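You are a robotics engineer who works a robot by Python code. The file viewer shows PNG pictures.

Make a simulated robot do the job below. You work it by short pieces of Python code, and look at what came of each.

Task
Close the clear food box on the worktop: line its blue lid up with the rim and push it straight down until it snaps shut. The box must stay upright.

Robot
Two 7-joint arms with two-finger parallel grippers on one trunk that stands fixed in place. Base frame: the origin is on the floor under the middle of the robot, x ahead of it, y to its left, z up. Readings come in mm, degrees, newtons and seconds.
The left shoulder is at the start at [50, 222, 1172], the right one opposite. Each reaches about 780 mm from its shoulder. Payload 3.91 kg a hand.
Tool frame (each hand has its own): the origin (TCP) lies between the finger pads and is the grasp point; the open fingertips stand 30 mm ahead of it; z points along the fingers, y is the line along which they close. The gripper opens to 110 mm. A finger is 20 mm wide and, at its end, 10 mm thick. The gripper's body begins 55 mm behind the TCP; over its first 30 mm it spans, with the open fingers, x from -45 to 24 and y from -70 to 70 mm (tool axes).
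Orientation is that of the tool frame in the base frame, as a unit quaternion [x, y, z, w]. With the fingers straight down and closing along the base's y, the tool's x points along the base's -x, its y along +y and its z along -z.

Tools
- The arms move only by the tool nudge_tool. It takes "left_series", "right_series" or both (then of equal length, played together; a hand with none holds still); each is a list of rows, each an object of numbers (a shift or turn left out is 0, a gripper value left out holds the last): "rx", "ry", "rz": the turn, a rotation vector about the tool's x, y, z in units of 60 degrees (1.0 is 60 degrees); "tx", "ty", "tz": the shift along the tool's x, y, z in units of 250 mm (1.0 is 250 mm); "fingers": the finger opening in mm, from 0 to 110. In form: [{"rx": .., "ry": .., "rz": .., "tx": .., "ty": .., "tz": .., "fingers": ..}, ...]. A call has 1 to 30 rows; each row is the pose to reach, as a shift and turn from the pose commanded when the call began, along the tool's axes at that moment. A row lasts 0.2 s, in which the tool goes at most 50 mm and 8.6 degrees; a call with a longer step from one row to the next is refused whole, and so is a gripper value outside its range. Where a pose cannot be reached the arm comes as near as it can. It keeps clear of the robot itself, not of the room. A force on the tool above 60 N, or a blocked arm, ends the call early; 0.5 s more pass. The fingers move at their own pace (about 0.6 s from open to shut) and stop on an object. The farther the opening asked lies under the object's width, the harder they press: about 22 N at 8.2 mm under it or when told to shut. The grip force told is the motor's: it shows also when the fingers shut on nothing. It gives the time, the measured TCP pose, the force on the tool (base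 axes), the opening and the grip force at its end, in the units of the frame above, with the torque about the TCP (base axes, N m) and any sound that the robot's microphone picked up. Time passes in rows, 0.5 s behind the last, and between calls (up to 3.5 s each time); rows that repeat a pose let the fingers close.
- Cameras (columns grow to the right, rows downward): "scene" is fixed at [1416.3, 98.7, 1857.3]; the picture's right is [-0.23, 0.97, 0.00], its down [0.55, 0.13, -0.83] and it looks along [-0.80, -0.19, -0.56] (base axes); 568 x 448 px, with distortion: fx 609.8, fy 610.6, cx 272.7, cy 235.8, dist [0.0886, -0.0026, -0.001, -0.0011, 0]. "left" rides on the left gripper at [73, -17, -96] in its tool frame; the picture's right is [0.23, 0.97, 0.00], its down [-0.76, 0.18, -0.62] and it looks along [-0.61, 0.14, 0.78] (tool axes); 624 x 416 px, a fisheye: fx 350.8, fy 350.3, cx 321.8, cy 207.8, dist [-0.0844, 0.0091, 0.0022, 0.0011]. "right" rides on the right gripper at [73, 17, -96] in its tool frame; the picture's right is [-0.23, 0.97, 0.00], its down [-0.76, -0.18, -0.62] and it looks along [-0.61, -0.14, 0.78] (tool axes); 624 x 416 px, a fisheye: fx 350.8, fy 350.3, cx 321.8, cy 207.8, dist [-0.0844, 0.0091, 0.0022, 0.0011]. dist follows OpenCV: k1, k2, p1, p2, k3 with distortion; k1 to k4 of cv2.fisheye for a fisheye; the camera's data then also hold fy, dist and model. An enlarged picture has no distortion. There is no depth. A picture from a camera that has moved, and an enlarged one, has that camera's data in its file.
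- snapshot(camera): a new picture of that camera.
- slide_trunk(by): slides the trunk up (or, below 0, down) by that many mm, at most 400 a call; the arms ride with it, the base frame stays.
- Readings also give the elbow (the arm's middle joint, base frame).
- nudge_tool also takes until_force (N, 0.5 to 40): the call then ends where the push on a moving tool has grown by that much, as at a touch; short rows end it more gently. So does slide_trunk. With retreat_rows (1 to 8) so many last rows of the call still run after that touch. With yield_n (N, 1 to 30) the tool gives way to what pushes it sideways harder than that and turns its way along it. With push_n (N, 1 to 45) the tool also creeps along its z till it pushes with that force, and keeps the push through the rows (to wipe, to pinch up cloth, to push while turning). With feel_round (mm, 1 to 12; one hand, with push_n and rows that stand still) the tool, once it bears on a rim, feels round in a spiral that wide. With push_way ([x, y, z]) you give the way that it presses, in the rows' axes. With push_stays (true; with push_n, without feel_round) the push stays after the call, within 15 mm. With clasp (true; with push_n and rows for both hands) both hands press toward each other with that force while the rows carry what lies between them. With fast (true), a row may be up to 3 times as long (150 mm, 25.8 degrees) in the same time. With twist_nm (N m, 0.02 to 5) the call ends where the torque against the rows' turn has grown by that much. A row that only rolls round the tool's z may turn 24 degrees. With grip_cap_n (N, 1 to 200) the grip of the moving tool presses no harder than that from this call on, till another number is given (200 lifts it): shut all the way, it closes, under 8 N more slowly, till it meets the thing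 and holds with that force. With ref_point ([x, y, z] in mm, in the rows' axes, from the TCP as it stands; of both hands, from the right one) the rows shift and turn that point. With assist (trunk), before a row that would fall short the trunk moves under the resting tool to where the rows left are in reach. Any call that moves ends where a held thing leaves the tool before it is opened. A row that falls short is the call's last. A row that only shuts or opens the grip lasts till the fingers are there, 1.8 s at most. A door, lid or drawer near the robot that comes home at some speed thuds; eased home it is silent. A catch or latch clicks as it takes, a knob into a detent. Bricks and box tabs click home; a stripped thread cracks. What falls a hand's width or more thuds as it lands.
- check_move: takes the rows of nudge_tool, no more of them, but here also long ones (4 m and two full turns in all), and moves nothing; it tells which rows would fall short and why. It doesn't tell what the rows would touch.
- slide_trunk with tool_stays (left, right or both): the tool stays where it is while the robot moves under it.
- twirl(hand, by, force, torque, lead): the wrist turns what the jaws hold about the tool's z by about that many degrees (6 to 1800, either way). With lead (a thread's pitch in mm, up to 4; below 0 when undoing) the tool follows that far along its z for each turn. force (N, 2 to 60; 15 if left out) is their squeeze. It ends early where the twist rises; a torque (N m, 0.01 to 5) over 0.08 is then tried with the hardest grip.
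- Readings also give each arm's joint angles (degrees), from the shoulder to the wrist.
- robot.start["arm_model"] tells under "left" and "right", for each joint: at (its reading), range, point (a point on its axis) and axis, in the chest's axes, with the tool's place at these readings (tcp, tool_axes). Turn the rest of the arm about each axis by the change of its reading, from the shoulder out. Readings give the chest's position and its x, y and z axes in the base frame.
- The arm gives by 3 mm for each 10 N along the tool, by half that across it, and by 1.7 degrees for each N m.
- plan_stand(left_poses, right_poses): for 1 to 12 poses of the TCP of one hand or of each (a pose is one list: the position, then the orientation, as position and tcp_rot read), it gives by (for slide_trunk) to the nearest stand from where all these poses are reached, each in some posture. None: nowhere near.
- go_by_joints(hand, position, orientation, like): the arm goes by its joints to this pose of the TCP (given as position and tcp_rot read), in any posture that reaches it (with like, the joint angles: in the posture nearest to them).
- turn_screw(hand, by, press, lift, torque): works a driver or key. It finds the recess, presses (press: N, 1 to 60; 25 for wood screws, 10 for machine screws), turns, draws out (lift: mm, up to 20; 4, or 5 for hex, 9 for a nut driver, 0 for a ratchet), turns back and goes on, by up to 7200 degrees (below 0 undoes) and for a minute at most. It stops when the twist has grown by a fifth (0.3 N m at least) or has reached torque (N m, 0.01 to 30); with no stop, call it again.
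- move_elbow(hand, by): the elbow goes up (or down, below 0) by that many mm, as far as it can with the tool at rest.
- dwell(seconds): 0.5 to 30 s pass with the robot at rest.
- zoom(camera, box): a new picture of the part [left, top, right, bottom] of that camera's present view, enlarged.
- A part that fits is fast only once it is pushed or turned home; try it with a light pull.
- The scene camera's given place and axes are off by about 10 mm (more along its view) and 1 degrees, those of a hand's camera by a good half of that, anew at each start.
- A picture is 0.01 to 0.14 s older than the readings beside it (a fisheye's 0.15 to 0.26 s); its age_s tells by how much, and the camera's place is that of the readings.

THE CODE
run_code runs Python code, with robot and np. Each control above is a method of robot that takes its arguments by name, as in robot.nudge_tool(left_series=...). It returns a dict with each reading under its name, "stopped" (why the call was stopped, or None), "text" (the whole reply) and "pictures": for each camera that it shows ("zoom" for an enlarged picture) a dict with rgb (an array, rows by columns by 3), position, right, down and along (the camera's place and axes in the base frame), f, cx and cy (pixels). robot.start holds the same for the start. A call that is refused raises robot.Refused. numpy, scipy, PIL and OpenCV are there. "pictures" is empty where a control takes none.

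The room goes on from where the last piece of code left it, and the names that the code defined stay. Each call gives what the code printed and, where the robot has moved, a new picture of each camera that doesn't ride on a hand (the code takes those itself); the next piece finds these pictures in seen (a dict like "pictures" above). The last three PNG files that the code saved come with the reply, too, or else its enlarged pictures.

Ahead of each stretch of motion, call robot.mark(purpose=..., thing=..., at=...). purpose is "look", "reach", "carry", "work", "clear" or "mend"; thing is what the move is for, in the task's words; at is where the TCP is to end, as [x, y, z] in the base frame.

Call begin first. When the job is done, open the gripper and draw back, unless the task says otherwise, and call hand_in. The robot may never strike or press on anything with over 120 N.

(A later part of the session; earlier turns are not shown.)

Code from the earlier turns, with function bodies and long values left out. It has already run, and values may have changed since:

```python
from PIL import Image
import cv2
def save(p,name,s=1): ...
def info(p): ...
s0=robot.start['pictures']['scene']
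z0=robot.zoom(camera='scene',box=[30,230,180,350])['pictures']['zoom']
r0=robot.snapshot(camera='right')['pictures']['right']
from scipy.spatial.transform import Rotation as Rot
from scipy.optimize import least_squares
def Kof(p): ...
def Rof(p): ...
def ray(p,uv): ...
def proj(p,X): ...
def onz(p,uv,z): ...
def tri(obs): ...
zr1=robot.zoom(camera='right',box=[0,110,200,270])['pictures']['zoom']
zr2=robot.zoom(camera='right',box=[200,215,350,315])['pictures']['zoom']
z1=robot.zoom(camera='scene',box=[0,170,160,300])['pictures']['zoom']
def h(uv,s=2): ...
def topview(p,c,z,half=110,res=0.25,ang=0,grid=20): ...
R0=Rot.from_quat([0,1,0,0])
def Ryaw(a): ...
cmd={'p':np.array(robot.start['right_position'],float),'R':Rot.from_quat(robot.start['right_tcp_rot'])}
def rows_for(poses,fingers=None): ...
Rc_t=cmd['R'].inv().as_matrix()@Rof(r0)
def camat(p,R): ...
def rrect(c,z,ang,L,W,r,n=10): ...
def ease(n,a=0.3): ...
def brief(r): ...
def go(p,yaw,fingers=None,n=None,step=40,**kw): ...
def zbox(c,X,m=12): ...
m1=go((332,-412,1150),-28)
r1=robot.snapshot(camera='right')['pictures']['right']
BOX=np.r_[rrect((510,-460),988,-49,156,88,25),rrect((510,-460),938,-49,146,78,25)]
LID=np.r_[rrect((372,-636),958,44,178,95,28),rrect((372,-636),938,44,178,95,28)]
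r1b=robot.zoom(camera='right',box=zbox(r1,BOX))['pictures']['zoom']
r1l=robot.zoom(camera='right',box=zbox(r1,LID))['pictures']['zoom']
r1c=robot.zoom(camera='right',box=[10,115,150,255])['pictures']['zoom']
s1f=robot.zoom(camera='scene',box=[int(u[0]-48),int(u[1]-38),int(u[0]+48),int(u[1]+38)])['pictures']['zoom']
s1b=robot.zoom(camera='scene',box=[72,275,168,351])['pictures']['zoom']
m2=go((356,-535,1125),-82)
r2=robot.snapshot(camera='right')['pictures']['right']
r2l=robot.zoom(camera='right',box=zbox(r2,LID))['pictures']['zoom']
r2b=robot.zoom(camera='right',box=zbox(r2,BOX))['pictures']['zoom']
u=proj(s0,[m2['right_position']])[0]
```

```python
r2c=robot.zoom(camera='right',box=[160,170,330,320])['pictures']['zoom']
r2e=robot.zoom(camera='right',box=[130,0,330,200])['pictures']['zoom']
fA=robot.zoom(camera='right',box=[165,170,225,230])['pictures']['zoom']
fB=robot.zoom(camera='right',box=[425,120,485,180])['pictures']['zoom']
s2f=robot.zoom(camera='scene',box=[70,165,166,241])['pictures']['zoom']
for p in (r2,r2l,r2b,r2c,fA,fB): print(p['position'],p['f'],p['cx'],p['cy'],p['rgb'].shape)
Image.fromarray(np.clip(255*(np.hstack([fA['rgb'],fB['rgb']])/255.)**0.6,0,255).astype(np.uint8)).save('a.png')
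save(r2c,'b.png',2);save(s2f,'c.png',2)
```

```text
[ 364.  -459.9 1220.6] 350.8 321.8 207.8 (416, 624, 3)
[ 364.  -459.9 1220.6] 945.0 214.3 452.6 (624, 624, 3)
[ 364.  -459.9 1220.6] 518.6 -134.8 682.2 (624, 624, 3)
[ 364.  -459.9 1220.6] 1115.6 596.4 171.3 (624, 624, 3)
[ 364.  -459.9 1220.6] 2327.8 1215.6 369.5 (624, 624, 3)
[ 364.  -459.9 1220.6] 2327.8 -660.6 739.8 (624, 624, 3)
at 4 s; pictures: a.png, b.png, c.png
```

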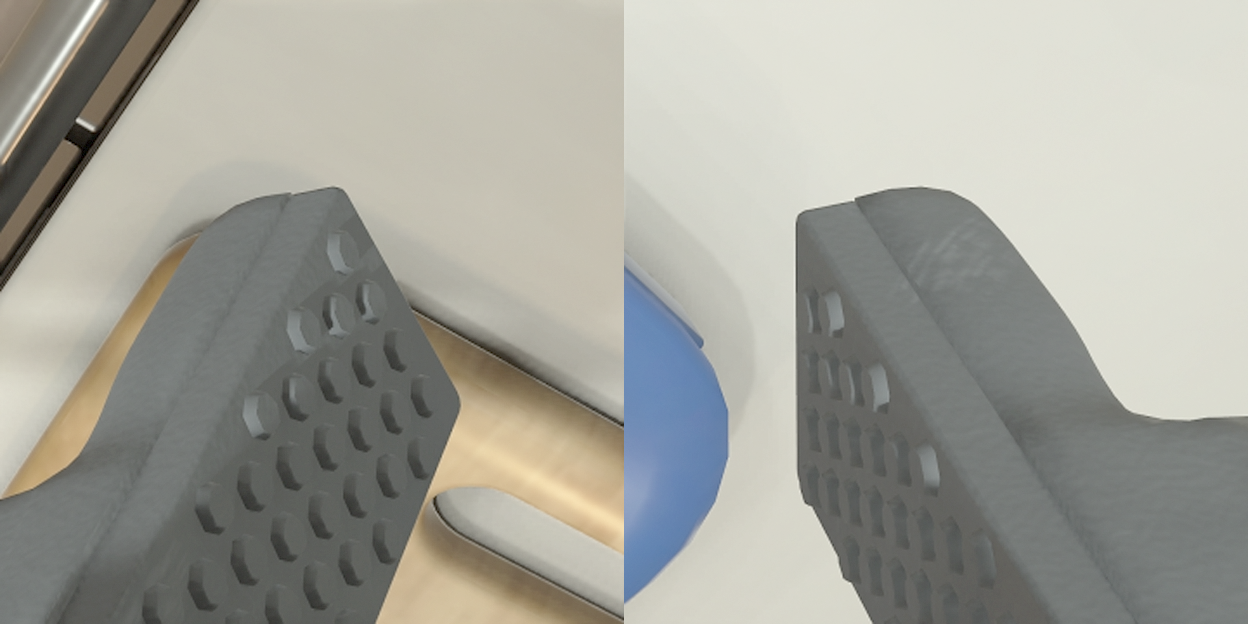

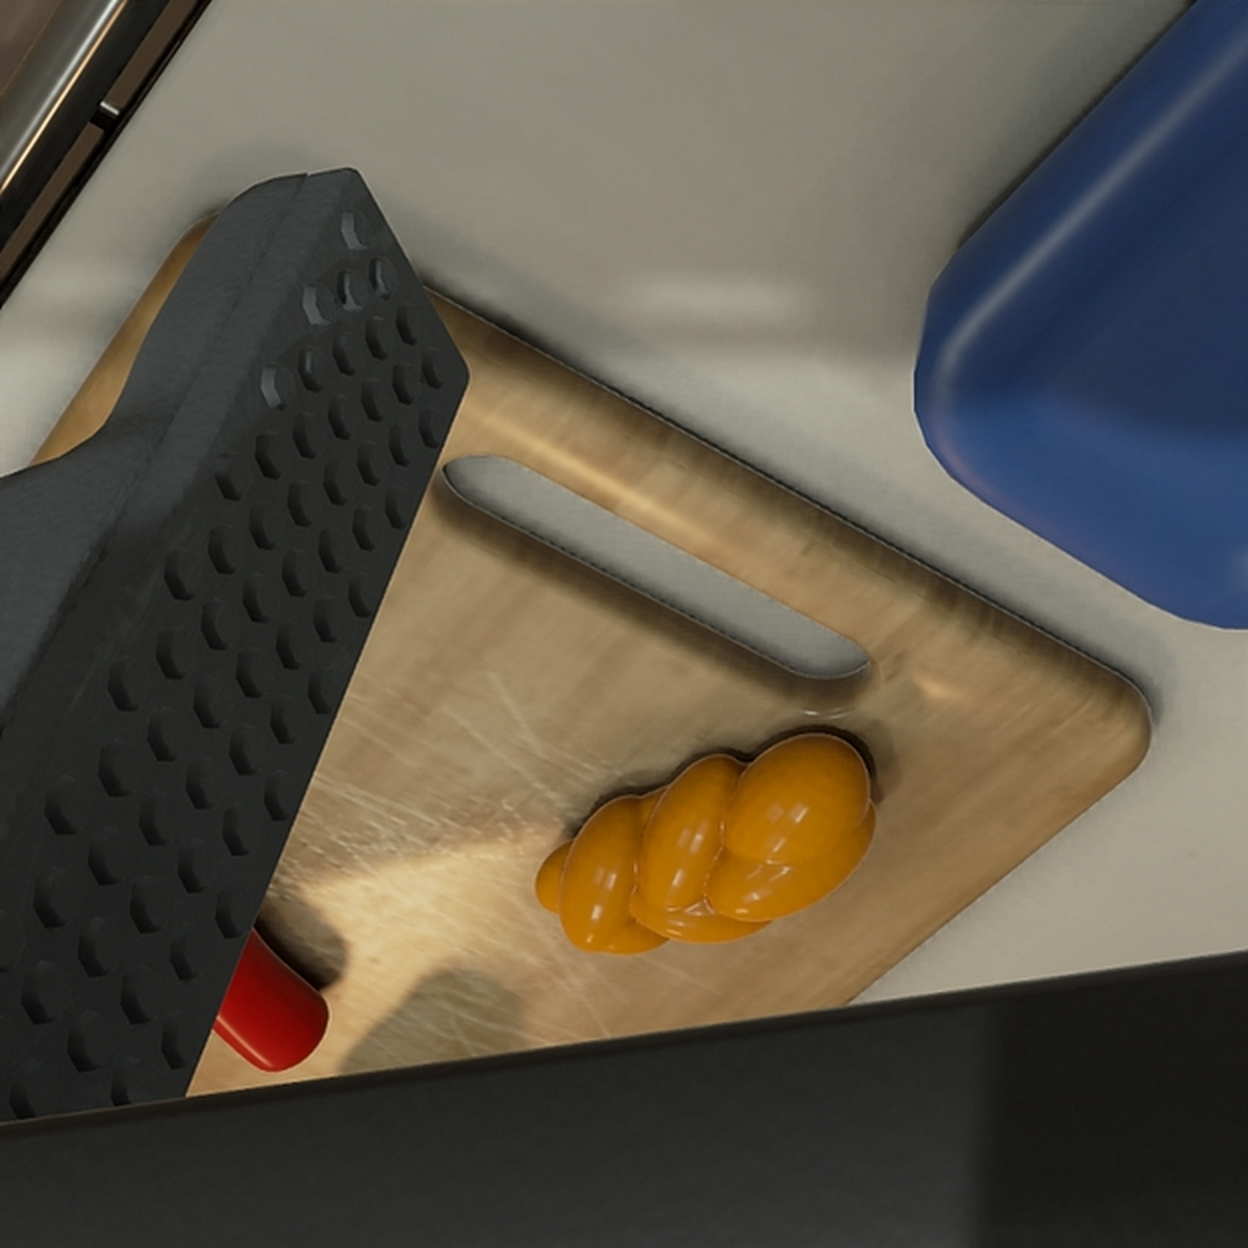

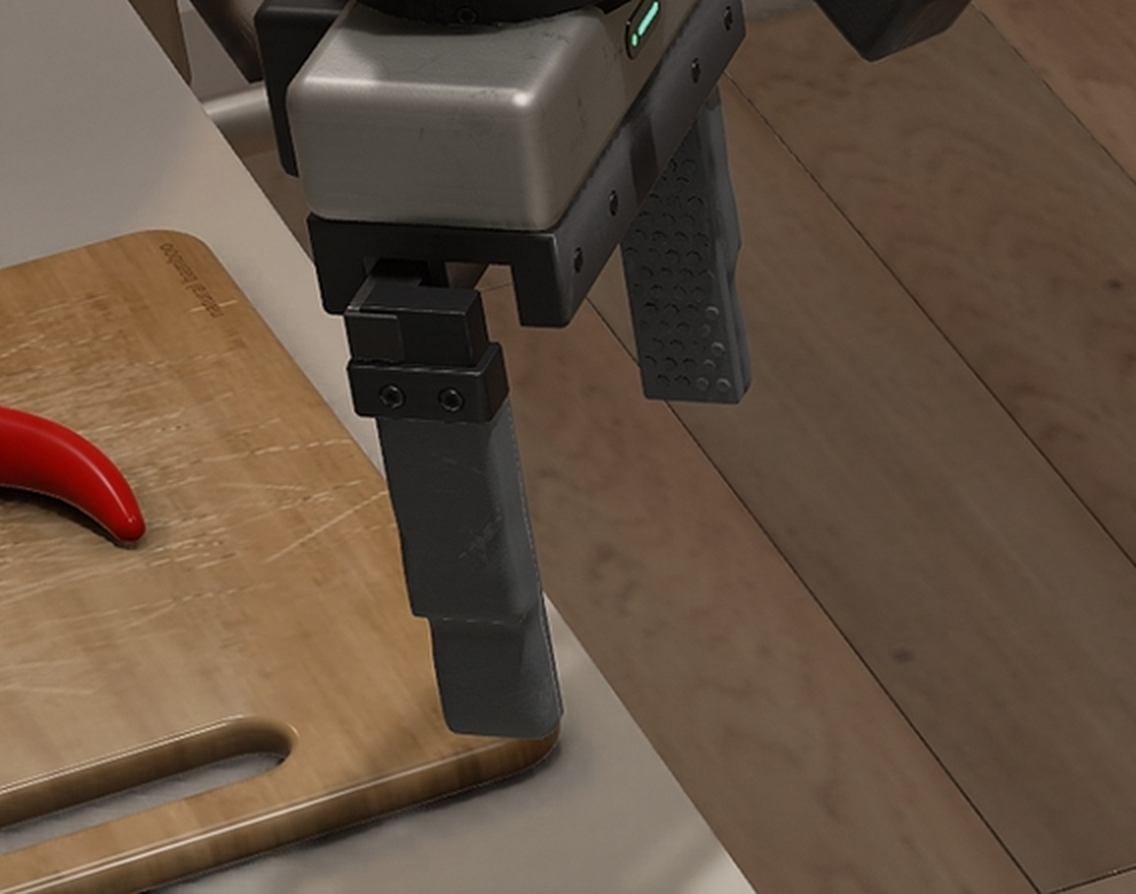

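```python
from scipy.spatial import ConvexHull
def pose_of(m): return np.array(m['right_position'],float),Rot.from_quat(m['right_tcp_rot'])
poses={0:pose_of(robot.start),1:pose_of(m1),2:pose_of(m2)}
for k,c in ((0,r0),(1,r1),(2,r2)):
    p,R=poses[k]; print(R.inv().apply(c['position']-p), np.degrees(Rot.from_matrix(R.inv().as_matrix()@Rof(c)@Rc_t.T).as_rotvec()))
def lidsil(p,step=14):
    im=cv2.GaussianBlur(p['rgb'].astype(np.float32),(0,0),0.6); im=cv2.resize(im,None,fx=2,fy=2,interpolation=cv2.INTER_CUBIC)
    m=((im[...,2]-im[...,0])>22).astype(np.uint8)
    c=max(cv2.findContours(m,cv2.RETR_EXTERNAL,cv2.CHAIN_APPROX_NONE)[0],key=cv2.contourArea)[:,0]
    return c[::step]
lidobs=[(2,r2l,h(lidsil(r2l,40))),('s',z0,h(lidsil(z0,30))),
 (1,r1l,h([(340,462),(450,464),(520,466),(760,474),(850,477),(950,481),(1010,494),(1060,527),(1085,560),(1092,812),(1060,846),(1020,865),(950,873),(850,872),(700,869),(275,770),(245,690),(215,615),(212,570),(240,530),(280,485)])),
 (0,zr1,h([(830,643),(900,663),(1000,698),(1110,736),(1010,873),(920,848),(820,818),(775,798),(750,760),(750,715),(756,683),(785,655)]))]
boxobs=[(1,r1b,h([(510,400),(600,410),(700,424),(800,439),(850,451),(885,474),(915,510),(931,555),(928,595),(912,635),(850,755),(780,892),(700,1048),(660,1122),(635,1148),(420,1176),(330,1167),(250,1157),(210,1143),(178,1120),(158,1090),(153,1055),(161,1018),(175,972),(330,490),(358,458),(405,426),(460,407)])),
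 (2,r2b,h([(580,0),(520,58),(450,132),(380,207),(300,291),(262,335),(232,390),(213,450),(208,505),(220,550),(300,712),(380,866),(440,980),(470,1007),(510,1016),(570,1002),(650,957),(780,878),(835,832),(880,772),(905,715),(904,660),(870,492),(830,300),(790,115),(775,45),(760,8)])),
 (0,zr2,h([(245,965),(265,935),(350,848),(450,745),(570,625),(615,597),(690,581),(760,587),(830,618),(920,665),(1000,710),(1028,740),(1037,778),(1028,820),(1003,852),(965,885)])),
 ('s',z0,h([(378,580),(390,553),(425,526),(470,509),(600,472),(800,414),(850,408),(900,416),(925,435),(950,485),(970,535),(960,568),(395,650),(412,695),(435,716),(480,724)]))]
edgeobs=[('s',z1,h([(610,30),(1130,768)])),(2,r2c,h([(213,0),(0,310)])),(1,r1c,h([(0,228),(1248,327)])),(0,zr1,h([(60,0),(1248,575)])),(0,zr2,h([(555,0),(1248,327)]))]
ptobs={'T2':[(2,r2l,h((1030,584))),(1,r1l,h((1103,784))),('s',z0,h((359,450)))],
       'B1':[(2,r2l,h((836,388))),(1,r1l,h((1099,577))),('s',z0,h((517,427)))],
       'chili':[(0,zr1,h((207,323))),(1,r1c,h((508,576))),('s',z1,h((565,272)))],
       'pear':[(1,r1c,h((150,936))),('s',z1,h((234,105)))],
       'btn':[(0,zr1,h((595,120))),(1,r1c,h((812,219)))],
       'br1':[(0,zr1,h((387,618))),(1,r1c,h((803,862))),(2,r2c,h((706,895)))]}
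fingobs=[(2,2,fA,(343,185),1,-1),(2,2,fA,(462,403),-1,-1),(2,2,fB,(173,212),1,1),(2,2,fB,(173,474),-1,1),
  ('s',1,s1f,h((480,406)),-1,-1),('s',1,s1f,h((558,372)),1,-1),('s',1,s1f,h((857,620)),-1,1),('s',2,s2f,h((644,398)),-1,-1),('s',2,s2f,h((741,405)),1,-1),('s',2,s2f,h((564,714)),1,1)]
pc0=np.array([73,17,-96.])
def rr(c,z,ang,L,W,r,n=7):
    a=np.radians(np.concatenate([np.linspace(a0,a0+90,n) for a0 in (0,90,180,270)])); sx=np.repeat([1,-1,-1,1],n); sy=np.repeat([1,1,-1,-1],n)
    x=sx*(L/2-r)+r*np.cos(a); y=sy*(W/2-r)+r*np.sin(a); t=np.radians(ang)
    return np.c_[c[0]+x*np.cos(t)-y*np.sin(t),c[1]+x*np.sin(t)+y*np.cos(t),np.full(len(x),z)]
def lidmodel(l):
    x,y,a,L,W,r,zb,zt=l
    return np.r_[rr((x,y),zb,a,L,W,r),rr((x,y),zt-3,a,L,W,r),rr((x,y),zt-0.9,a,L-1.8,W-1.8,r-.9),rr((x,y),zt,a,L-6,W-6,r-3)]
def boxmodel(b):
    x,y,a,L,W,r,z=b
    return np.r_[rr((x,y),z-1,a,L,W,r),rr((x,y),z-3,a,L,W,r)]
P0=dict(hc=np.zeros(6),sc=np.zeros(6),lid=np.array([372,-640,46,170,92,28,935,950.]),box=np.array([518,-475,-50,160,88,25,980.]),edge=np.array([790,45,935.]),fw=np.array([21.,30.]))
for k in poses: P0['v%d'%k]=np.zeros(6)
for k,o in ptobs.items(): P0[k]=tri([(p,uv) for _,p,uv in o])[0]
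def toolpose(P,k):
    p,R=poses[k]; e=P['v%d'%k]; return p+e[:3],Rot.from_rotvec(np.radians(e[3:]))*R
def cam(P,k):
    if k=='s': return s0['position']+P['sc'][:3],Rot.from_rotvec(np.radians(P['sc'][3:])).as_matrix()@Rof(s0)
    p,R=toolpose(P,k); return p+R.apply(pc0+P['hc'][:3]),(R*Rot.from_rotvec(np.radians(P['hc'][3:]))).as_matrix()@Rc_t
def fixed(P,k,p):
    c=dict(p); o,M=cam(P,k); c['position']=o; c['right'],c['down'],c['along']=M.T; return c
def pj(C,p,X):
    c=(np.atleast_2d(X)-C[0])@C[1]; return c[:,:2]/c[:,2:]*p['f']+[p['cx'],p['cy']]
def hulld(uv,q):
    e=ConvexHull(uv).equations; return (q@e[:,:2].T+e[:,2]).max(1)
extra=[]
def resid(P,parts=False):
    C={k:cam(P,k) for k in list(poses)+['s']}; out={}
    Lm=lidmodel(P['lid']);Bm=boxmodel(P['box'])
    for i,(k,p,q) in enumerate(lidobs): out['lid%s_%d'%(k,i)]=hulld(pj(C[k],p,Lm),q)/1.5
    for i,(k,p,q) in enumerate(boxobs): out['box%s_%d'%(k,i)]=hulld(pj(C[k],p,Bm),q)/1.5
    d,a,z=P['edge'];a=np.radians(a);E=np.array([d-500,-500,z])+np.outer([-60,60],[np.cos(a),np.sin(a),0])
    for i,(k,p,q) in enumerate(edgeobs):
        u=pj(C[k],p,E);t=u[1]-u[0];t/=np.linalg.norm(t); out['edge%d'%i]=((q-u[0])@[-t[1],t[0]])/3
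    for n,o in ptobs.items(): out[n]=np.concatenate([pj(C[k],p,P[n])[0]-q for k,p,q in o])/1.5
    f=[]
    for k,kp,p,q,sx,sy in fingobs:
        tp,tR=toolpose(P,kp); f.append((pj(C[k],p,tp+tR.apply([sx*P['fw'][0]/2,sy*55,P['fw'][1]]))[0]-q)/(1.5 if k=='s' else 4))
    out['fing']=np.concatenate(f)
    for fn in extra: fn(P,C,out)
    out['prior']=np.concatenate([P['hc']/[4,4,4,.5,.5,.5],P['sc']/[12,12,12,1,1,1],(P['fw']-[21,30])/[3,1]]+[P['v%d'%k]/[.5,.5,.5,.12,.12,.12] for k in poses])
    return out if parts else np.concatenate(list(out.values()))
def fit(P0):
    keys=list(P0); idx=np.cumsum([0]+[len(P0[k]) for k in keys])
    un=lambda x:{k:x[idx[i]:idx[i+1]] for i,k in enumerate(keys)}
    s=least_squares(lambda x:resid(un(x)),np.concatenate([P0[k] for k in keys]).astype(float),loss='soft_l1',f_scale=1.5,x_scale='jac',max_nfev=60)
    P=un(s.x); S=un(np.sqrt(np.diag(np.linalg.pinv(s.jac.T@s.jac))))
    for k in keys: print(k,P[k],'+-',S[k])
    print({k:round(float(np.sqrt(np.mean(v**2))),2) for k,v in resid(P,True).items()})
    return P
P=fit(P0)
```

```text
[ 72.   17.1 -96.8] [0. 0. 0.]
[ 72.05  18.77 -96.54] [-0.03 -0.06  0.07]
[ 73.19  17.55 -95.91] [ 0.1  -0.01  0.11]
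hc [ 8.26  2.13 -2.14 -0.37 -0.15 -0.45] +- [0.42 0.52 1.07 0.14 0.15 0.15]
sc [ -4.43 -14.01  20.36   0.64  -1.42   0.63] +- [5.81 4.78 6.72 0.16 0.19 0.21]
lid [ 381.98 -664.43   46.26  168.4    93.63   27.19  934.19  918.09] +- [0.89 1.42 0.24 0.9  0.63 0.66 1.78 1.72]
box [ 529.22 -474.42  -50.04  162.86   91.23   26.96  974.  ] +- [1.   0.99 0.22 0.78 0.45 0.56 1.45]
edge [817.53  44.37 911.46] +- [1.75 0.25 2.49]
fw [18.94 30.24] +- [0.29 0.99]
v0 [ 0.44 -1.82  0.26 -0.02 -0.47 -0.45] +- [0.6  1.04 0.5  0.1  0.19 0.15]
v1 [-0.14  0.18  0.09  0.11  0.13 -0.03] +- [0.44 0.46 0.41 0.1  0.13 0.11]
v2 [-0.24  0.76 -0.41  0.02  0.02  0.73] +- [0.46 0.61 0.47 0.11 0.1  0.15]
T2 [ 460.23 -622.35  923.64] +- [1.04 1.46 1.89]
B1 [ 425.55 -588.11  912.23] +- [0.93 1.3  1.93]
chili [ 144.85 -784.03  923.02] +- [1.71 2.69 2.49]
pear [ 134.54 -928.94  975.82] +- [2.23 3.61 2.52]
btn [ 117.41 -728.6   789.5 ] +- [2.06 4.58 5.65]
br1 [ 242.98 -805.6   943.41] +- [1.45 3.25 2.63]
{'lid2_0': 0.63, 'lids_1': 1.22, 'lid1_2': 1.12, 'lid0_3': 0.8, 'box1_0': 0.57, 'box2_1': 0.72, 'box0_2': 1.11, 'boxs_3': 0.62, 'edge0': 1.56, 'edge1': 0.4, 'edge2': 0.63, 'edge3': 0.56, 'edge4': 0.51, 'T2': 0.24, 'B1': 0.24, 'chili': 0.15, 'pear': 0.38, 'btn': 0.22, 'br1': 0.75, 'fing': 1.05, 'prior': 1.78}
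at 4 s; pictures: none, as the robot has not moved
```

```python
def lidmodel(l):
    x,y,a,L,W,r,zb,zt,dr,ro=l
    return np.r_[rr((x,y),zb,a,L,W,r),rr((x,y),zt-ro,a,L-2*dr,W-2*dr,r-dr),rr((x,y),zt-0.3*ro,a,L-2*dr-.6*ro,W-2*dr-.6*ro,r-dr-.3*ro),rr((x,y),zt,a,L-2*dr-2*ro,W-2*dr-2*ro,r-dr-ro)]
def lp(P,C,out): out['lp']=np.array([P['lid'][8]/1.5,(P['lid'][9]-2)/1.])
extra[:]=[lp]
for k,c in ((0,r0),(1,r1),(2,r2)):
    p,R=pose_of([robot.start,m1,m2][k]); Rc=Rot.from_matrix(Rof(c)@Rc_t.T); poses[k]=((p+c['position']-Rc.apply(pc0))/2,Rot.concatenate([R,Rc]).mean())
    print(poses[k][0],(poses[k][1]*R0.inv()).as_euler('xyz',degrees=True))
P['lid']=np.array([382,-664,46,168,93,27,915,936,0.3,2.])
P=fit(P)
def overlay(k,p,models,pts=None,s=2):
    im=cv2.resize(p['rgb'].astype(np.uint8),None,fx=s,fy=s,interpolation=cv2.INTER_CUBIC)
    for X in models:
        uv=(proj(fixed(P,k,p),X)+.5)*s-.5; uv=uv[ConvexHull(uv).vertices]
        cv2.polylines(im,[(uv*16).astype(np.int32)],True,(255,0,0),1,cv2.LINE_AA,4)
    if pts is not None:
        for q in pts: cv2.circle(im,tuple(int(round(v)) for v in (q+.5)*s-.5),2,(0,255,0),-1)
    return im
Image.fromarray(overlay('s',z0,[lidmodel(P['lid']),boxmodel(P['box'])],lidobs[1][2])).save('a.png')
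Image.fromarray(np.vstack([np.hstack([overlay(k,p,[lidmodel(P['lid'])],q,1) for k,p,q in lidobs if k!='s']),np.hstack([overlay(k,p,[boxmodel(P['box'])],None,1) for k,p,q in boxobs if k!='s'])])).save('b.png')
```

```text
[ 229.6  -332.05 1165.  ] [0. 0. 0.]
[ 333.06 -411.68 1148.31] [ -0.21  -0.09 -28.16]
[ 356.81 -534.58 1124.58] [ -0.12   0.08 -82.03]
hc [ 8.2   2.13 -2.23 -0.38 -0.12 -0.43] +- [0.44 0.52 1.08 0.14 0.16 0.15]
sc [ -4.04 -14.41  18.75   0.6   -1.38   0.59] +- [5.82 4.88 6.66 0.17 0.19 0.21]
lid [ 382.03 -664.     46.18  168.55   93.81   27.2   915.51  935.73   -0.02    2.24] +- [0.88 1.48 0.24 1.02 0.76 0.65 1.72 1.83 0.43 0.93]
box [ 529.46 -474.16  -50.12  162.71   91.18   26.96  974.25] +- [0.98 1.03 0.22 0.78 0.44 0.52 1.44]
edge [817.17  44.32 911.94] +- [1.73 0.25 2.46]
fw [18.94 30.25] +- [0.29 0.99]
v0 [ 0.45 -1.53  0.23 -0.01 -0.48 -0.47] +- [0.6  0.98 0.49 0.1  0.21 0.15]
v1 [-0.34  0.09 -0.    0.09  0.19 -0.04] +- [0.47 0.46 0.41 0.1  0.15 0.12]
v2 [-0.07  1.03 -0.25  0.01 -0.01  0.74] +- [0.44 0.67 0.44 0.11 0.1  0.15]
T2 [ 460.3  -621.95  923.91] +- [1.02 1.5  1.88]
B1 [ 425.68 -587.68  912.54] +- [0.91 1.35 1.92]
chili [ 144.89 -783.35  923.39] +- [1.71 2.76 2.47]
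pear [ 134.34 -928.39  976.1 ] +- [2.25 3.69 2.51]
btn [ 117.51 -727.47  790.36] +- [2.07 4.58 5.61]
br1 [ 242.97 -804.68  943.87] +- [1.45 3.3  2.62]
{'lid2_0': 0.59, 'lids_1': 1.21, 'lid1_2': 1.14, 'lid0_3': 0.85, 'box1_0': 0.55, 'box2_1': 0.71, 'box0_2': 1.1, 'boxs_3': 0.61, 'edge0': 1.55, 'edge1': 0.38, 'edge2': 0.63, 'edge3': 0.52, 'edge4': 0.52, 'T2': 0.26, 'B1': 0.2, 'chili': 0.18, 'pear': 0.34, 'btn': 0.23, 'br1': 0.81, 'fing': 1.04, 'lp': 0.17, 'prior': 1.78}
at 4 s; pictures: a.png, b.png
```

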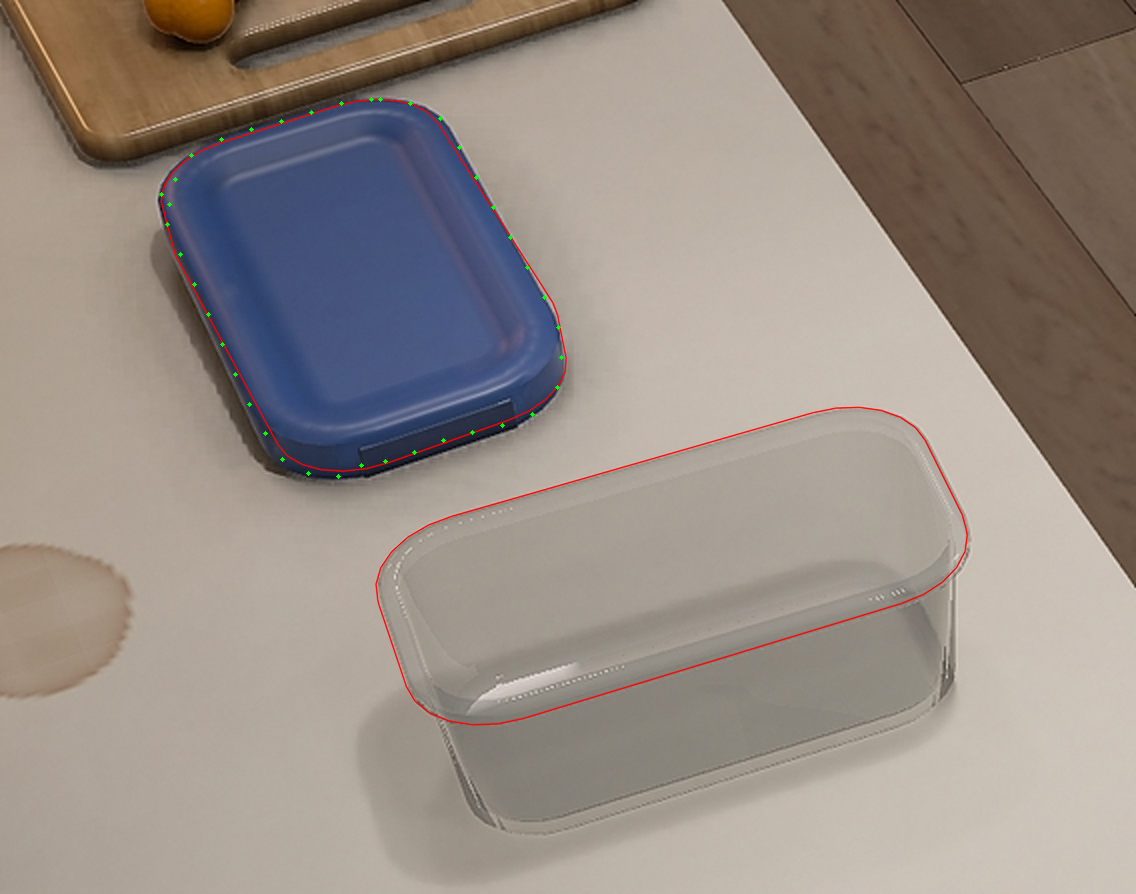

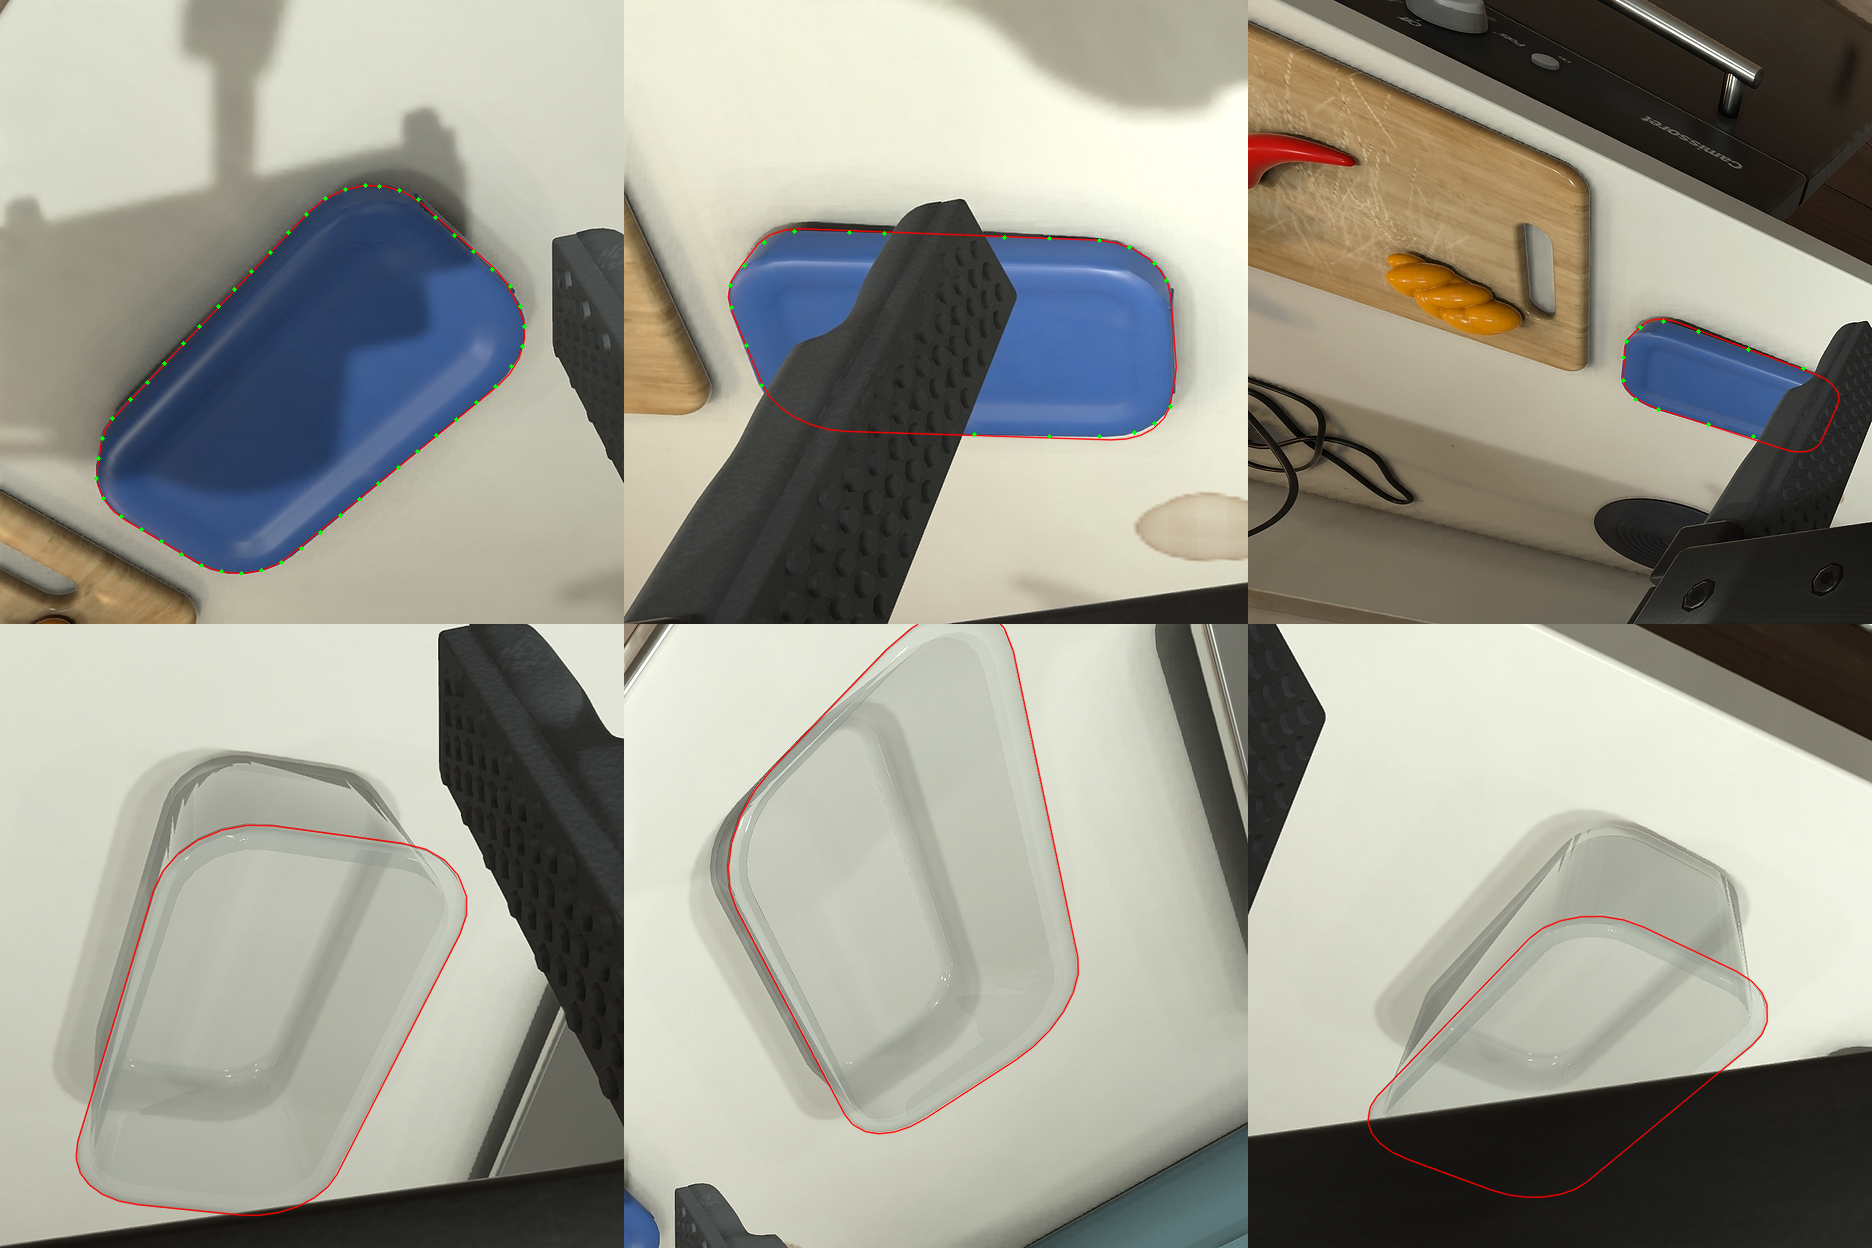

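```python
def cam(P,k):
    if k=='s': return s0['position']+P['sc'][:3],Rot.from_rotvec(np.radians(P['sc'][3:])).as_matrix()@Rof(s0),P['ks']
    p,R=toolpose(P,k); return p+R.apply(pc0+P['hc'][:3]),(R*Rot.from_rotvec(np.radians(P['hc'][3:]))).as_matrix()@Rc_t,P['kh']
def fixed(P,k,p):
    c=dict(p); o,M,K=cam(P,k); c['position']=o; c['right'],c['down'],c['along']=M.T
    c['cx']=p['cx']+p['f']*K[1]/100; c['cy']=p['cy']+p['f']*K[2]/100; c['fy']=p.get('fy',p['f'])*(1+K[0]/100); c['f']=p['f']*(1+K[0]/100); return c
def pj(C,p,X):
    c=(np.atleast_2d(X)-C[0])@C[1];K=C[2]; return (c[:,:2]/c[:,2:]*(1+K[0]/100)+K[1:]/100)*p['f']+[p['cx'],p['cy']]
KS=[2,2,2]
def kp(P,C,out): out['kp']=np.r_[P['kh']/KS,P['ks']/KS]
extra[:]=[lp,kp]
P['kh']=np.zeros(3);P['ks']=np.zeros(3)
lidobs[1]=('s',z0,h([(159,200),(166,180),(190,155),(225,137),(290,117),(345,102),(380,99),(415,105),(442,120),(460,146),(500,217),(545,297),(560,327),(564,360),(560,388),(540,411),(335,478),(300,474),(275,461),(258,432),(222,360),(190,292),(163,232)]))
P=fit(P)
# raw fisheye vs zoom consistency
a=topview(r2,(382,-664),930,ang=46,res=.3);b=topview(r2l,(382,-664),930,ang=46,res=.3)
Image.fromarray(np.hstack([a,b])).save('a.png')
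```

```text
hc [ 6.38  1.39  0.93 -0.71  0.9  -0.5 ] +- [0.68 0.61 1.29 0.18 0.31 0.16]
sc [-3.06 -7.41 18.1   0.27 -0.89  0.65] +- [9.41 7.38 8.75 0.45 0.66 0.59]
lid [ 382.58 -665.92   46.48  171.47   95.74   27.89  915.48  935.36    0.06    2.3 ] +- [0.96 1.46 0.24 1.24 0.93 0.7  1.83 1.9  0.46 0.94]
box [ 530.57 -473.14  -50.07  163.92   91.94   27.24  975.33] +- [1.22 1.   0.23 0.94 0.54 0.54 1.5 ]
edge [816.49  44.3  911.91] +- [1.76 0.25 2.36]
fw [18.92 30.04] +- [0.29 0.97]
v0 [ 0.35 -0.6   0.24  0.02 -0.37 -0.46] +- [0.56 0.64 0.49 0.1  0.22 0.14]
v1 [-0.05  0.25  0.09  0.14  0.3  -0.  ] +- [0.44 0.43 0.41 0.11 0.18 0.11]
v2 [-0.28  0.26 -0.37 -0.01  0.05  0.72] +- [0.48 0.49 0.49 0.11 0.11 0.15]
T2 [ 461.3  -622.22  925.02] +- [1.22 1.45 1.95]
B1 [ 426.42 -587.82  913.17] +- [1.07 1.3  1.99]
chili [ 142.03 -787.69  922.77] +- [1.79 2.92 2.45]
pear [ 133.25 -932.25  976.48] +- [2.29 4.02 2.57]
btn [ 111.76 -730.98  789.82] +- [2.46 4.88 5.8 ]
br1 [ 242.   -808.09  944.07] +- [1.39 3.42 2.63]
kh [-2.13 -0.03 -2.18] +- [0.55 0.24 0.59]
ks [-0.09  0.13 -0.87] +- [1.04 1.2  1.27]
{'lid2_0': 0.58, 'lids_1': 1.26, 'lid1_2': 1.07, 'lid0_3': 0.78, 'box1_0': 0.58, 'box2_1': 0.7, 'box0_2': 1.09, 'boxs_3': 0.49, 'edge0': 1.92, 'edge1': 0.46, 'edge2': 0.75, 'edge3': 0.47, 'edge4': 0.57, 'T2': 0.33, 'B1': 0.42, 'chili': 0.11, 'pear': 0.09, 'btn': 0.55, 'br1': 0.56, 'fing': 0.93, 'lp': 0.21, 'kp': 0.65, 'prior': 1.63}
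at 4 s; pictures: a.png
```

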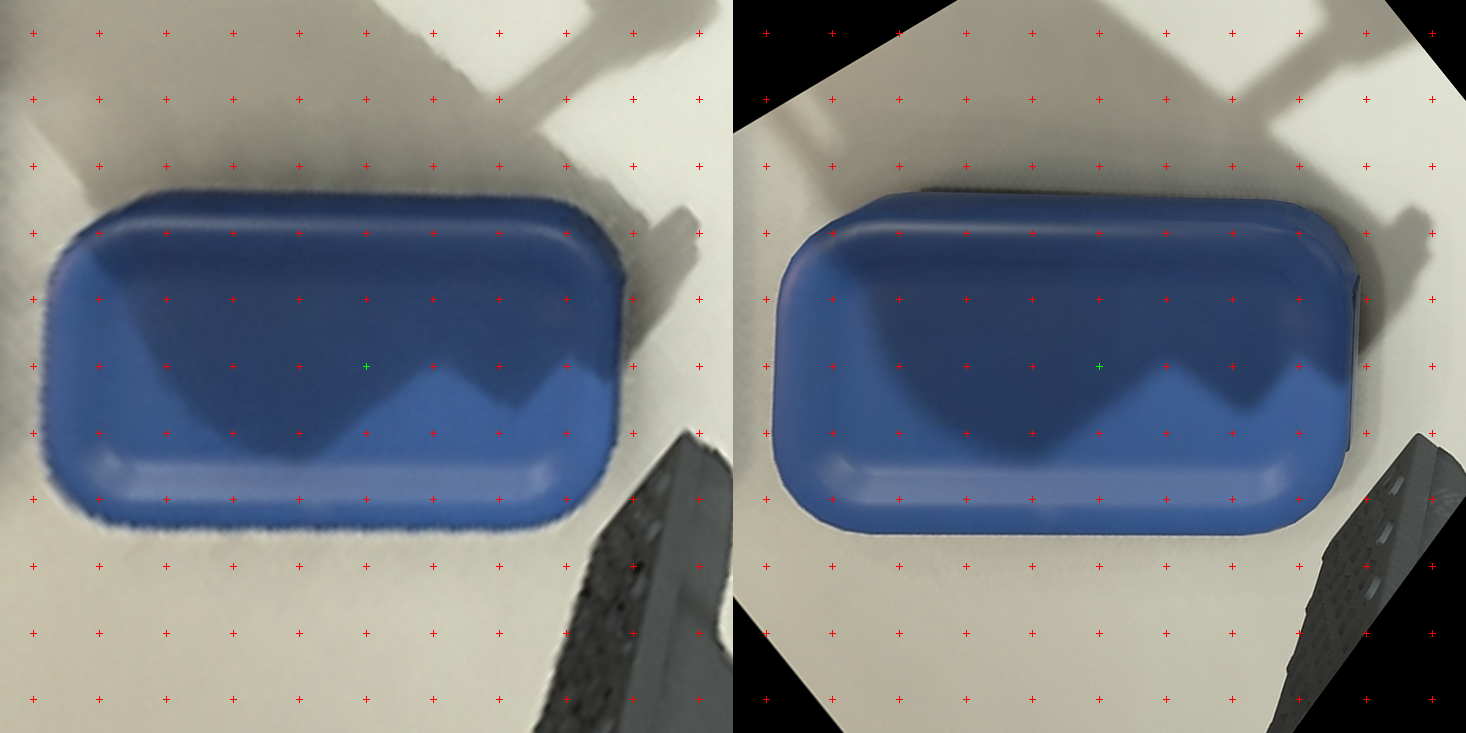

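```python
def lidlocal(L,W,r,H,dr,ro):
    return np.r_[rr((0,0),-H,0,L,W,r),rr((0,0),-ro,0,L-2*dr,W-2*dr,r-dr),rr((0,0),-0.3*ro,0,L-2*dr-.6*ro,W-2*dr-.6*ro,r-dr-.3*ro),rr((0,0),0,0,L-2*dr-2*ro,W-2*dr-2*ro,r-dr-ro)]
def lidR(l): return Rot.from_euler('xyz',[l[10],l[11],l[2]],degrees=True)
def lidmodel(l):
    x,y,a,L,W,r,zb,zt,dr,ro,tx,ty=l
    return lidR(l).apply(lidlocal(L,W,r,zt-zb,dr,ro))+[x,y,zt]
P['lid']=np.r_[P['lid'],0,1.]
KS=[.5,.3,.3]
P=fit(P)
Image.fromarray(overlay('s',z0,[lidmodel(P['lid']),boxmodel(P['box'])],lidobs[1][2])).save('a.png')
q=robot.zoom(camera='right',box=[365,100,445,180])['pictures']['zoom']; q2=robot.zoom(camera='right',box=[265,180,345,260])['pictures']['zoom']
Image.fromarray(np.hstack([q['rgb'],q2['rgb']]).astype(np.uint8)).save('b.png')
Image.fromarray(np.hstack([cv2.resize(zr1['rgb'][300:400,350:450].astype(np.uint8),None,fx=7,fy=7,interpolation=cv2.INTER_CUBIC),cv2.resize(r1l['rgb'][205:305,90:190].astype(np.uint8),None,fx=7,fy=7,interpolation=cv2.INTER_CUBIC)])).save('c.png')
```

```text
hc [ 7.64  2.55 -1.23 -0.32 -0.04 -0.5 ] +- [0.59 0.59 1.13 0.16 0.21 0.17]
sc [  4.83 -14.72   9.98   0.43  -0.95   0.34] +- [7.14 5.36 6.82 0.2  0.25 0.25]
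lid [ 382.19 -664.54   44.91  167.27   96.31   28.66  916.89  933.65   -0.98    2.14    0.64    3.18] +- [0.94 1.43 0.29 1.08 0.81 0.63 1.8  1.87 0.39 0.92 0.59 0.35]
box [ 529.27 -474.63  -50.12  163.3    91.32   26.98  973.33] +- [1.11 1.03 0.23 0.84 0.51 0.52 1.47]
edge [815.4   44.51 913.64] +- [1.68 0.24 2.25]
fw [18.93 30.14] +- [0.31 0.98]
v0 [ 0.34 -1.47  0.12 -0.03 -0.15 -0.34] +- [0.55 0.98 0.46 0.1  0.15 0.14]
v1 [ 0.01  0.11 -0.1   0.14  0.49 -0.01] +- [0.44 0.45 0.4  0.11 0.15 0.11]
v2 [-0.36  0.9  -0.03 -0.12  0.06  0.7 ] +- [0.49 0.68 0.43 0.14 0.11 0.15]
T2 [ 459.38 -622.72  924.11] +- [1.12 1.48 1.91]
B1 [ 424.62 -588.42  912.71] +- [0.99 1.32 1.94]
chili [ 144.53 -782.08  927.25] +- [1.75 2.72 2.41]
pear [ 134.76 -926.22  980.21] +- [2.26 3.59 2.43]
btn [ 115.92 -727.    795.07] +- [2.18 4.51 5.55]
br1 [ 242.27 -803.03  947.55] +- [1.45 3.25 2.55]
kh [-0.61  0.29 -0.33] +- [0.34 0.2  0.32]
ks [-0.08  0.1  -0.01] +- [0.47 0.3  0.29]
{'lid2_0': 0.39, 'lids_1': 0.45, 'lid1_2': 0.46, 'lid0_3': 0.35, 'box1_0': 0.4, 'box2_1': 0.69, 'box0_2': 0.93, 'boxs_3': 0.56, 'edge0': 0.4, 'edge1': 0.21, 'edge2': 0.46, 'edge3': 0.29, 'edge4': 0.5, 'T2': 0.31, 'B1': 0.24, 'chili': 0.29, 'pear': 0.17, 'btn': 0.36, 'br1': 0.51, 'fing': 1.07, 'lp': 0.47, 'kp': 0.8, 'prior': 1.64}
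at 4 s; pictures: a.png, b.png, c.png
```

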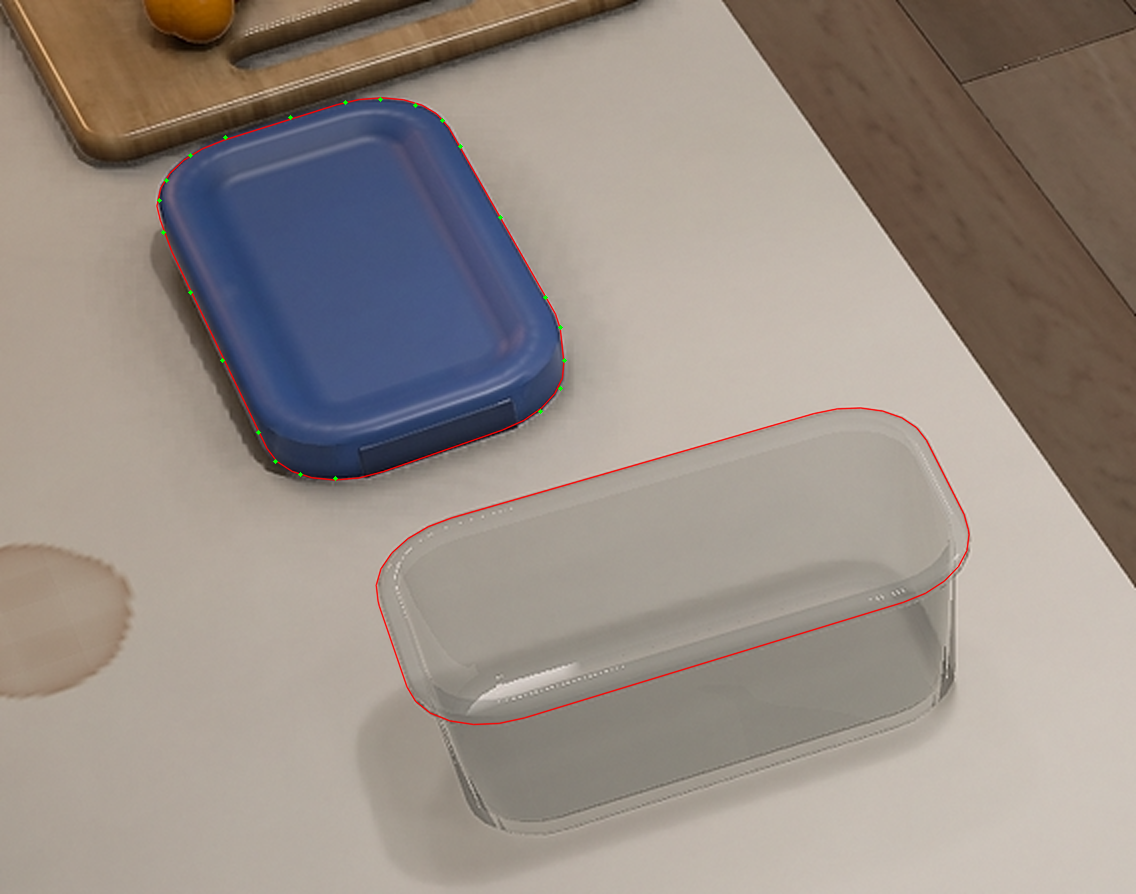

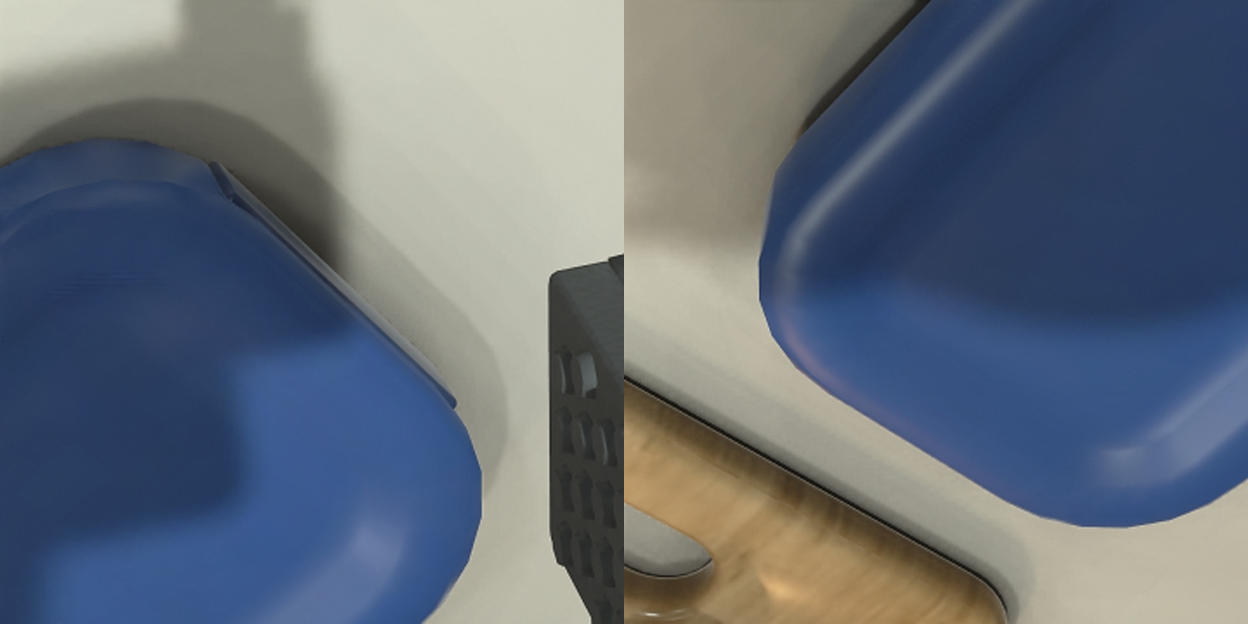

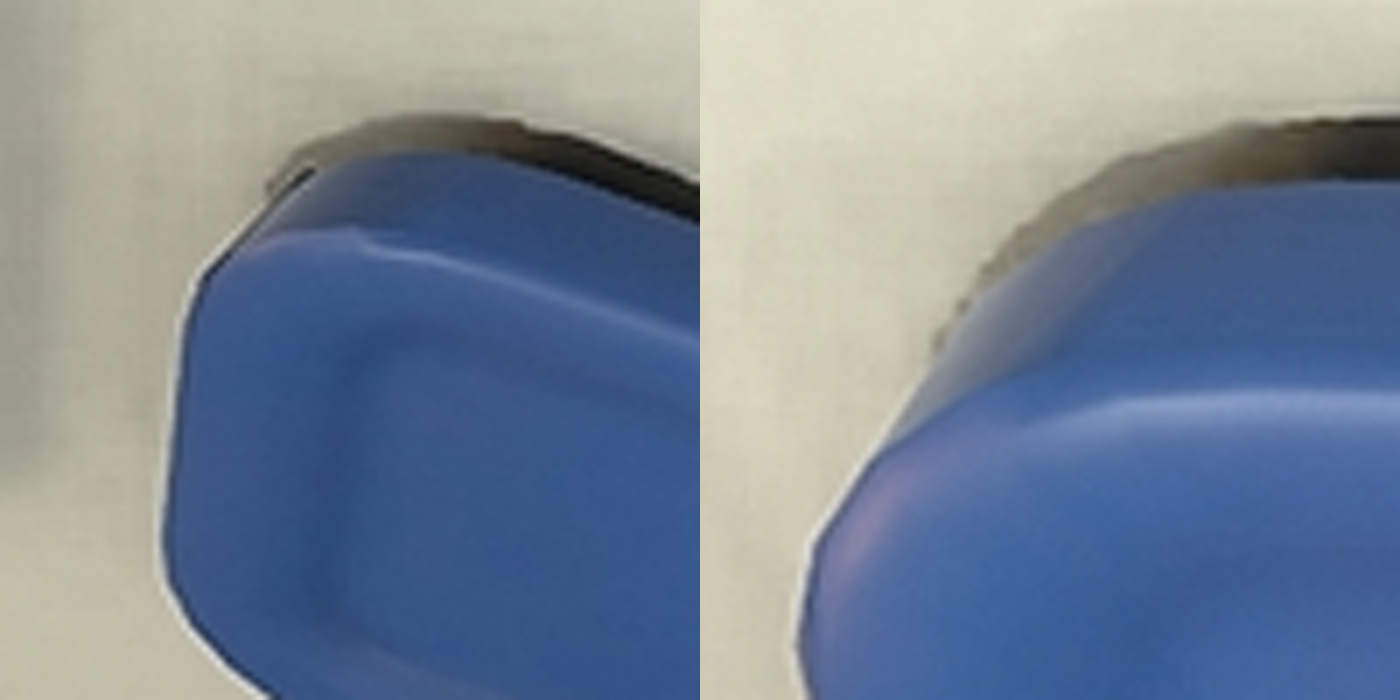

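```python
z2=robot.zoom(camera='scene',box=[30,230,180,350])['pictures']['zoom']
g=lambda p:cv2.cvtColor(p['rgb'].astype(np.uint8),cv2.COLOR_RGB2GRAY)
Image.fromarray(cv2.resize(np.dstack([g(z0),g(z2),g(z2)]),None,fx=2,fy=2,interpolation=cv2.INTER_CUBIC)).save('a.png')
def boxmodel(b):
    x,y,a,L,W,r,z,tx,ty,th=b
    return Rot.from_euler('xyz',[tx,ty,a],degrees=True).apply(np.r_[rr((0,0),-1,0,L,W,r),rr((0,0),-1-th,0,L,W,r)])+[x,y,z]
P['box']=np.r_[P['box'][:7],0,0,2.]
P=fit(P)
save(s1b,'b.png',2)
```

```text
hc [ 7.79  2.43 -0.92 -0.4  -0.12 -0.5 ] +- [0.6  0.63 1.15 0.17 0.22 0.17]
sc [  1.98 -16.21   9.79   0.33  -1.07   0.23] +- [7.25 5.41 6.82 0.22 0.25 0.26]
lid [ 382.34 -664.16   44.75  167.2    96.16   28.68  918.08  934.77   -0.97    2.12    0.41    3.05] +- [0.95 1.45 0.29 1.1  0.81 0.64 1.84 1.91 0.39 0.92 0.6  0.35]
box [ 529.52 -474.75  -50.48  161.56   90.12   26.03  975.42    0.16   -0.34    4.22] +- [1.09 1.05 0.26 0.99 0.61 0.57 1.55 0.38 0.29 0.67]
edge [815.37  44.44 914.36] +- [1.66 0.24 2.23]
fw [18.99 30.13] +- [0.3  0.97]
v0 [ 0.28 -1.81  0.02 -0.05 -0.15 -0.28] +- [0.53 1.05 0.46 0.11 0.15 0.14]
v1 [-0.13  0.11 -0.26  0.08  0.36 -0.05] +- [0.44 0.46 0.42 0.1  0.15 0.11]
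v2 [-0.14  1.01  0.21 -0.07 -0.01  0.53] +- [0.45 0.72 0.46 0.12 0.11 0.16]
T2 [ 459.59 -622.57  925.53] +- [1.13 1.49 1.96]
B1 [ 425.01 -588.27  913.92] +- [1.01 1.34 1.97]
chili [ 145.09 -781.05  927.89] +- [1.8  2.76 2.43]
pear [ 135.08 -924.58  980.81] +- [2.29 3.62 2.47]
btn [ 116.47 -727.65  794.26] +- [2.27 4.64 5.67]
br1 [ 242.44 -801.08  949.1 ] +- [1.46 3.25 2.56]
kh [-0.8   0.33 -0.41] +- [0.37 0.21 0.35]
ks [-0.03  0.14 -0.02] +- [0.46 0.31 0.3 ]
{'lid2_0': 0.39, 'lids_1': 0.43, 'lid1_2': 0.47, 'lid0_3': 0.39, 'box1_0': 0.34, 'box2_1': 0.72, 'box0_2': 0.55, 'boxs_3': 0.54, 'edge0': 0.37, 'edge1': 0.06, 'edge2': 0.4, 'edge3': 0.28, 'edge4': 0.53, 'T2': 0.3, 'B1': 0.34, 'chili': 0.31, 'pear': 0.3, 'btn': 0.49, 'br1': 0.42, 'fing': 1.02, 'lp': 0.47, 'kp': 0.99, 'prior': 1.42}
at 4 s; pictures: a.png, b.png
```

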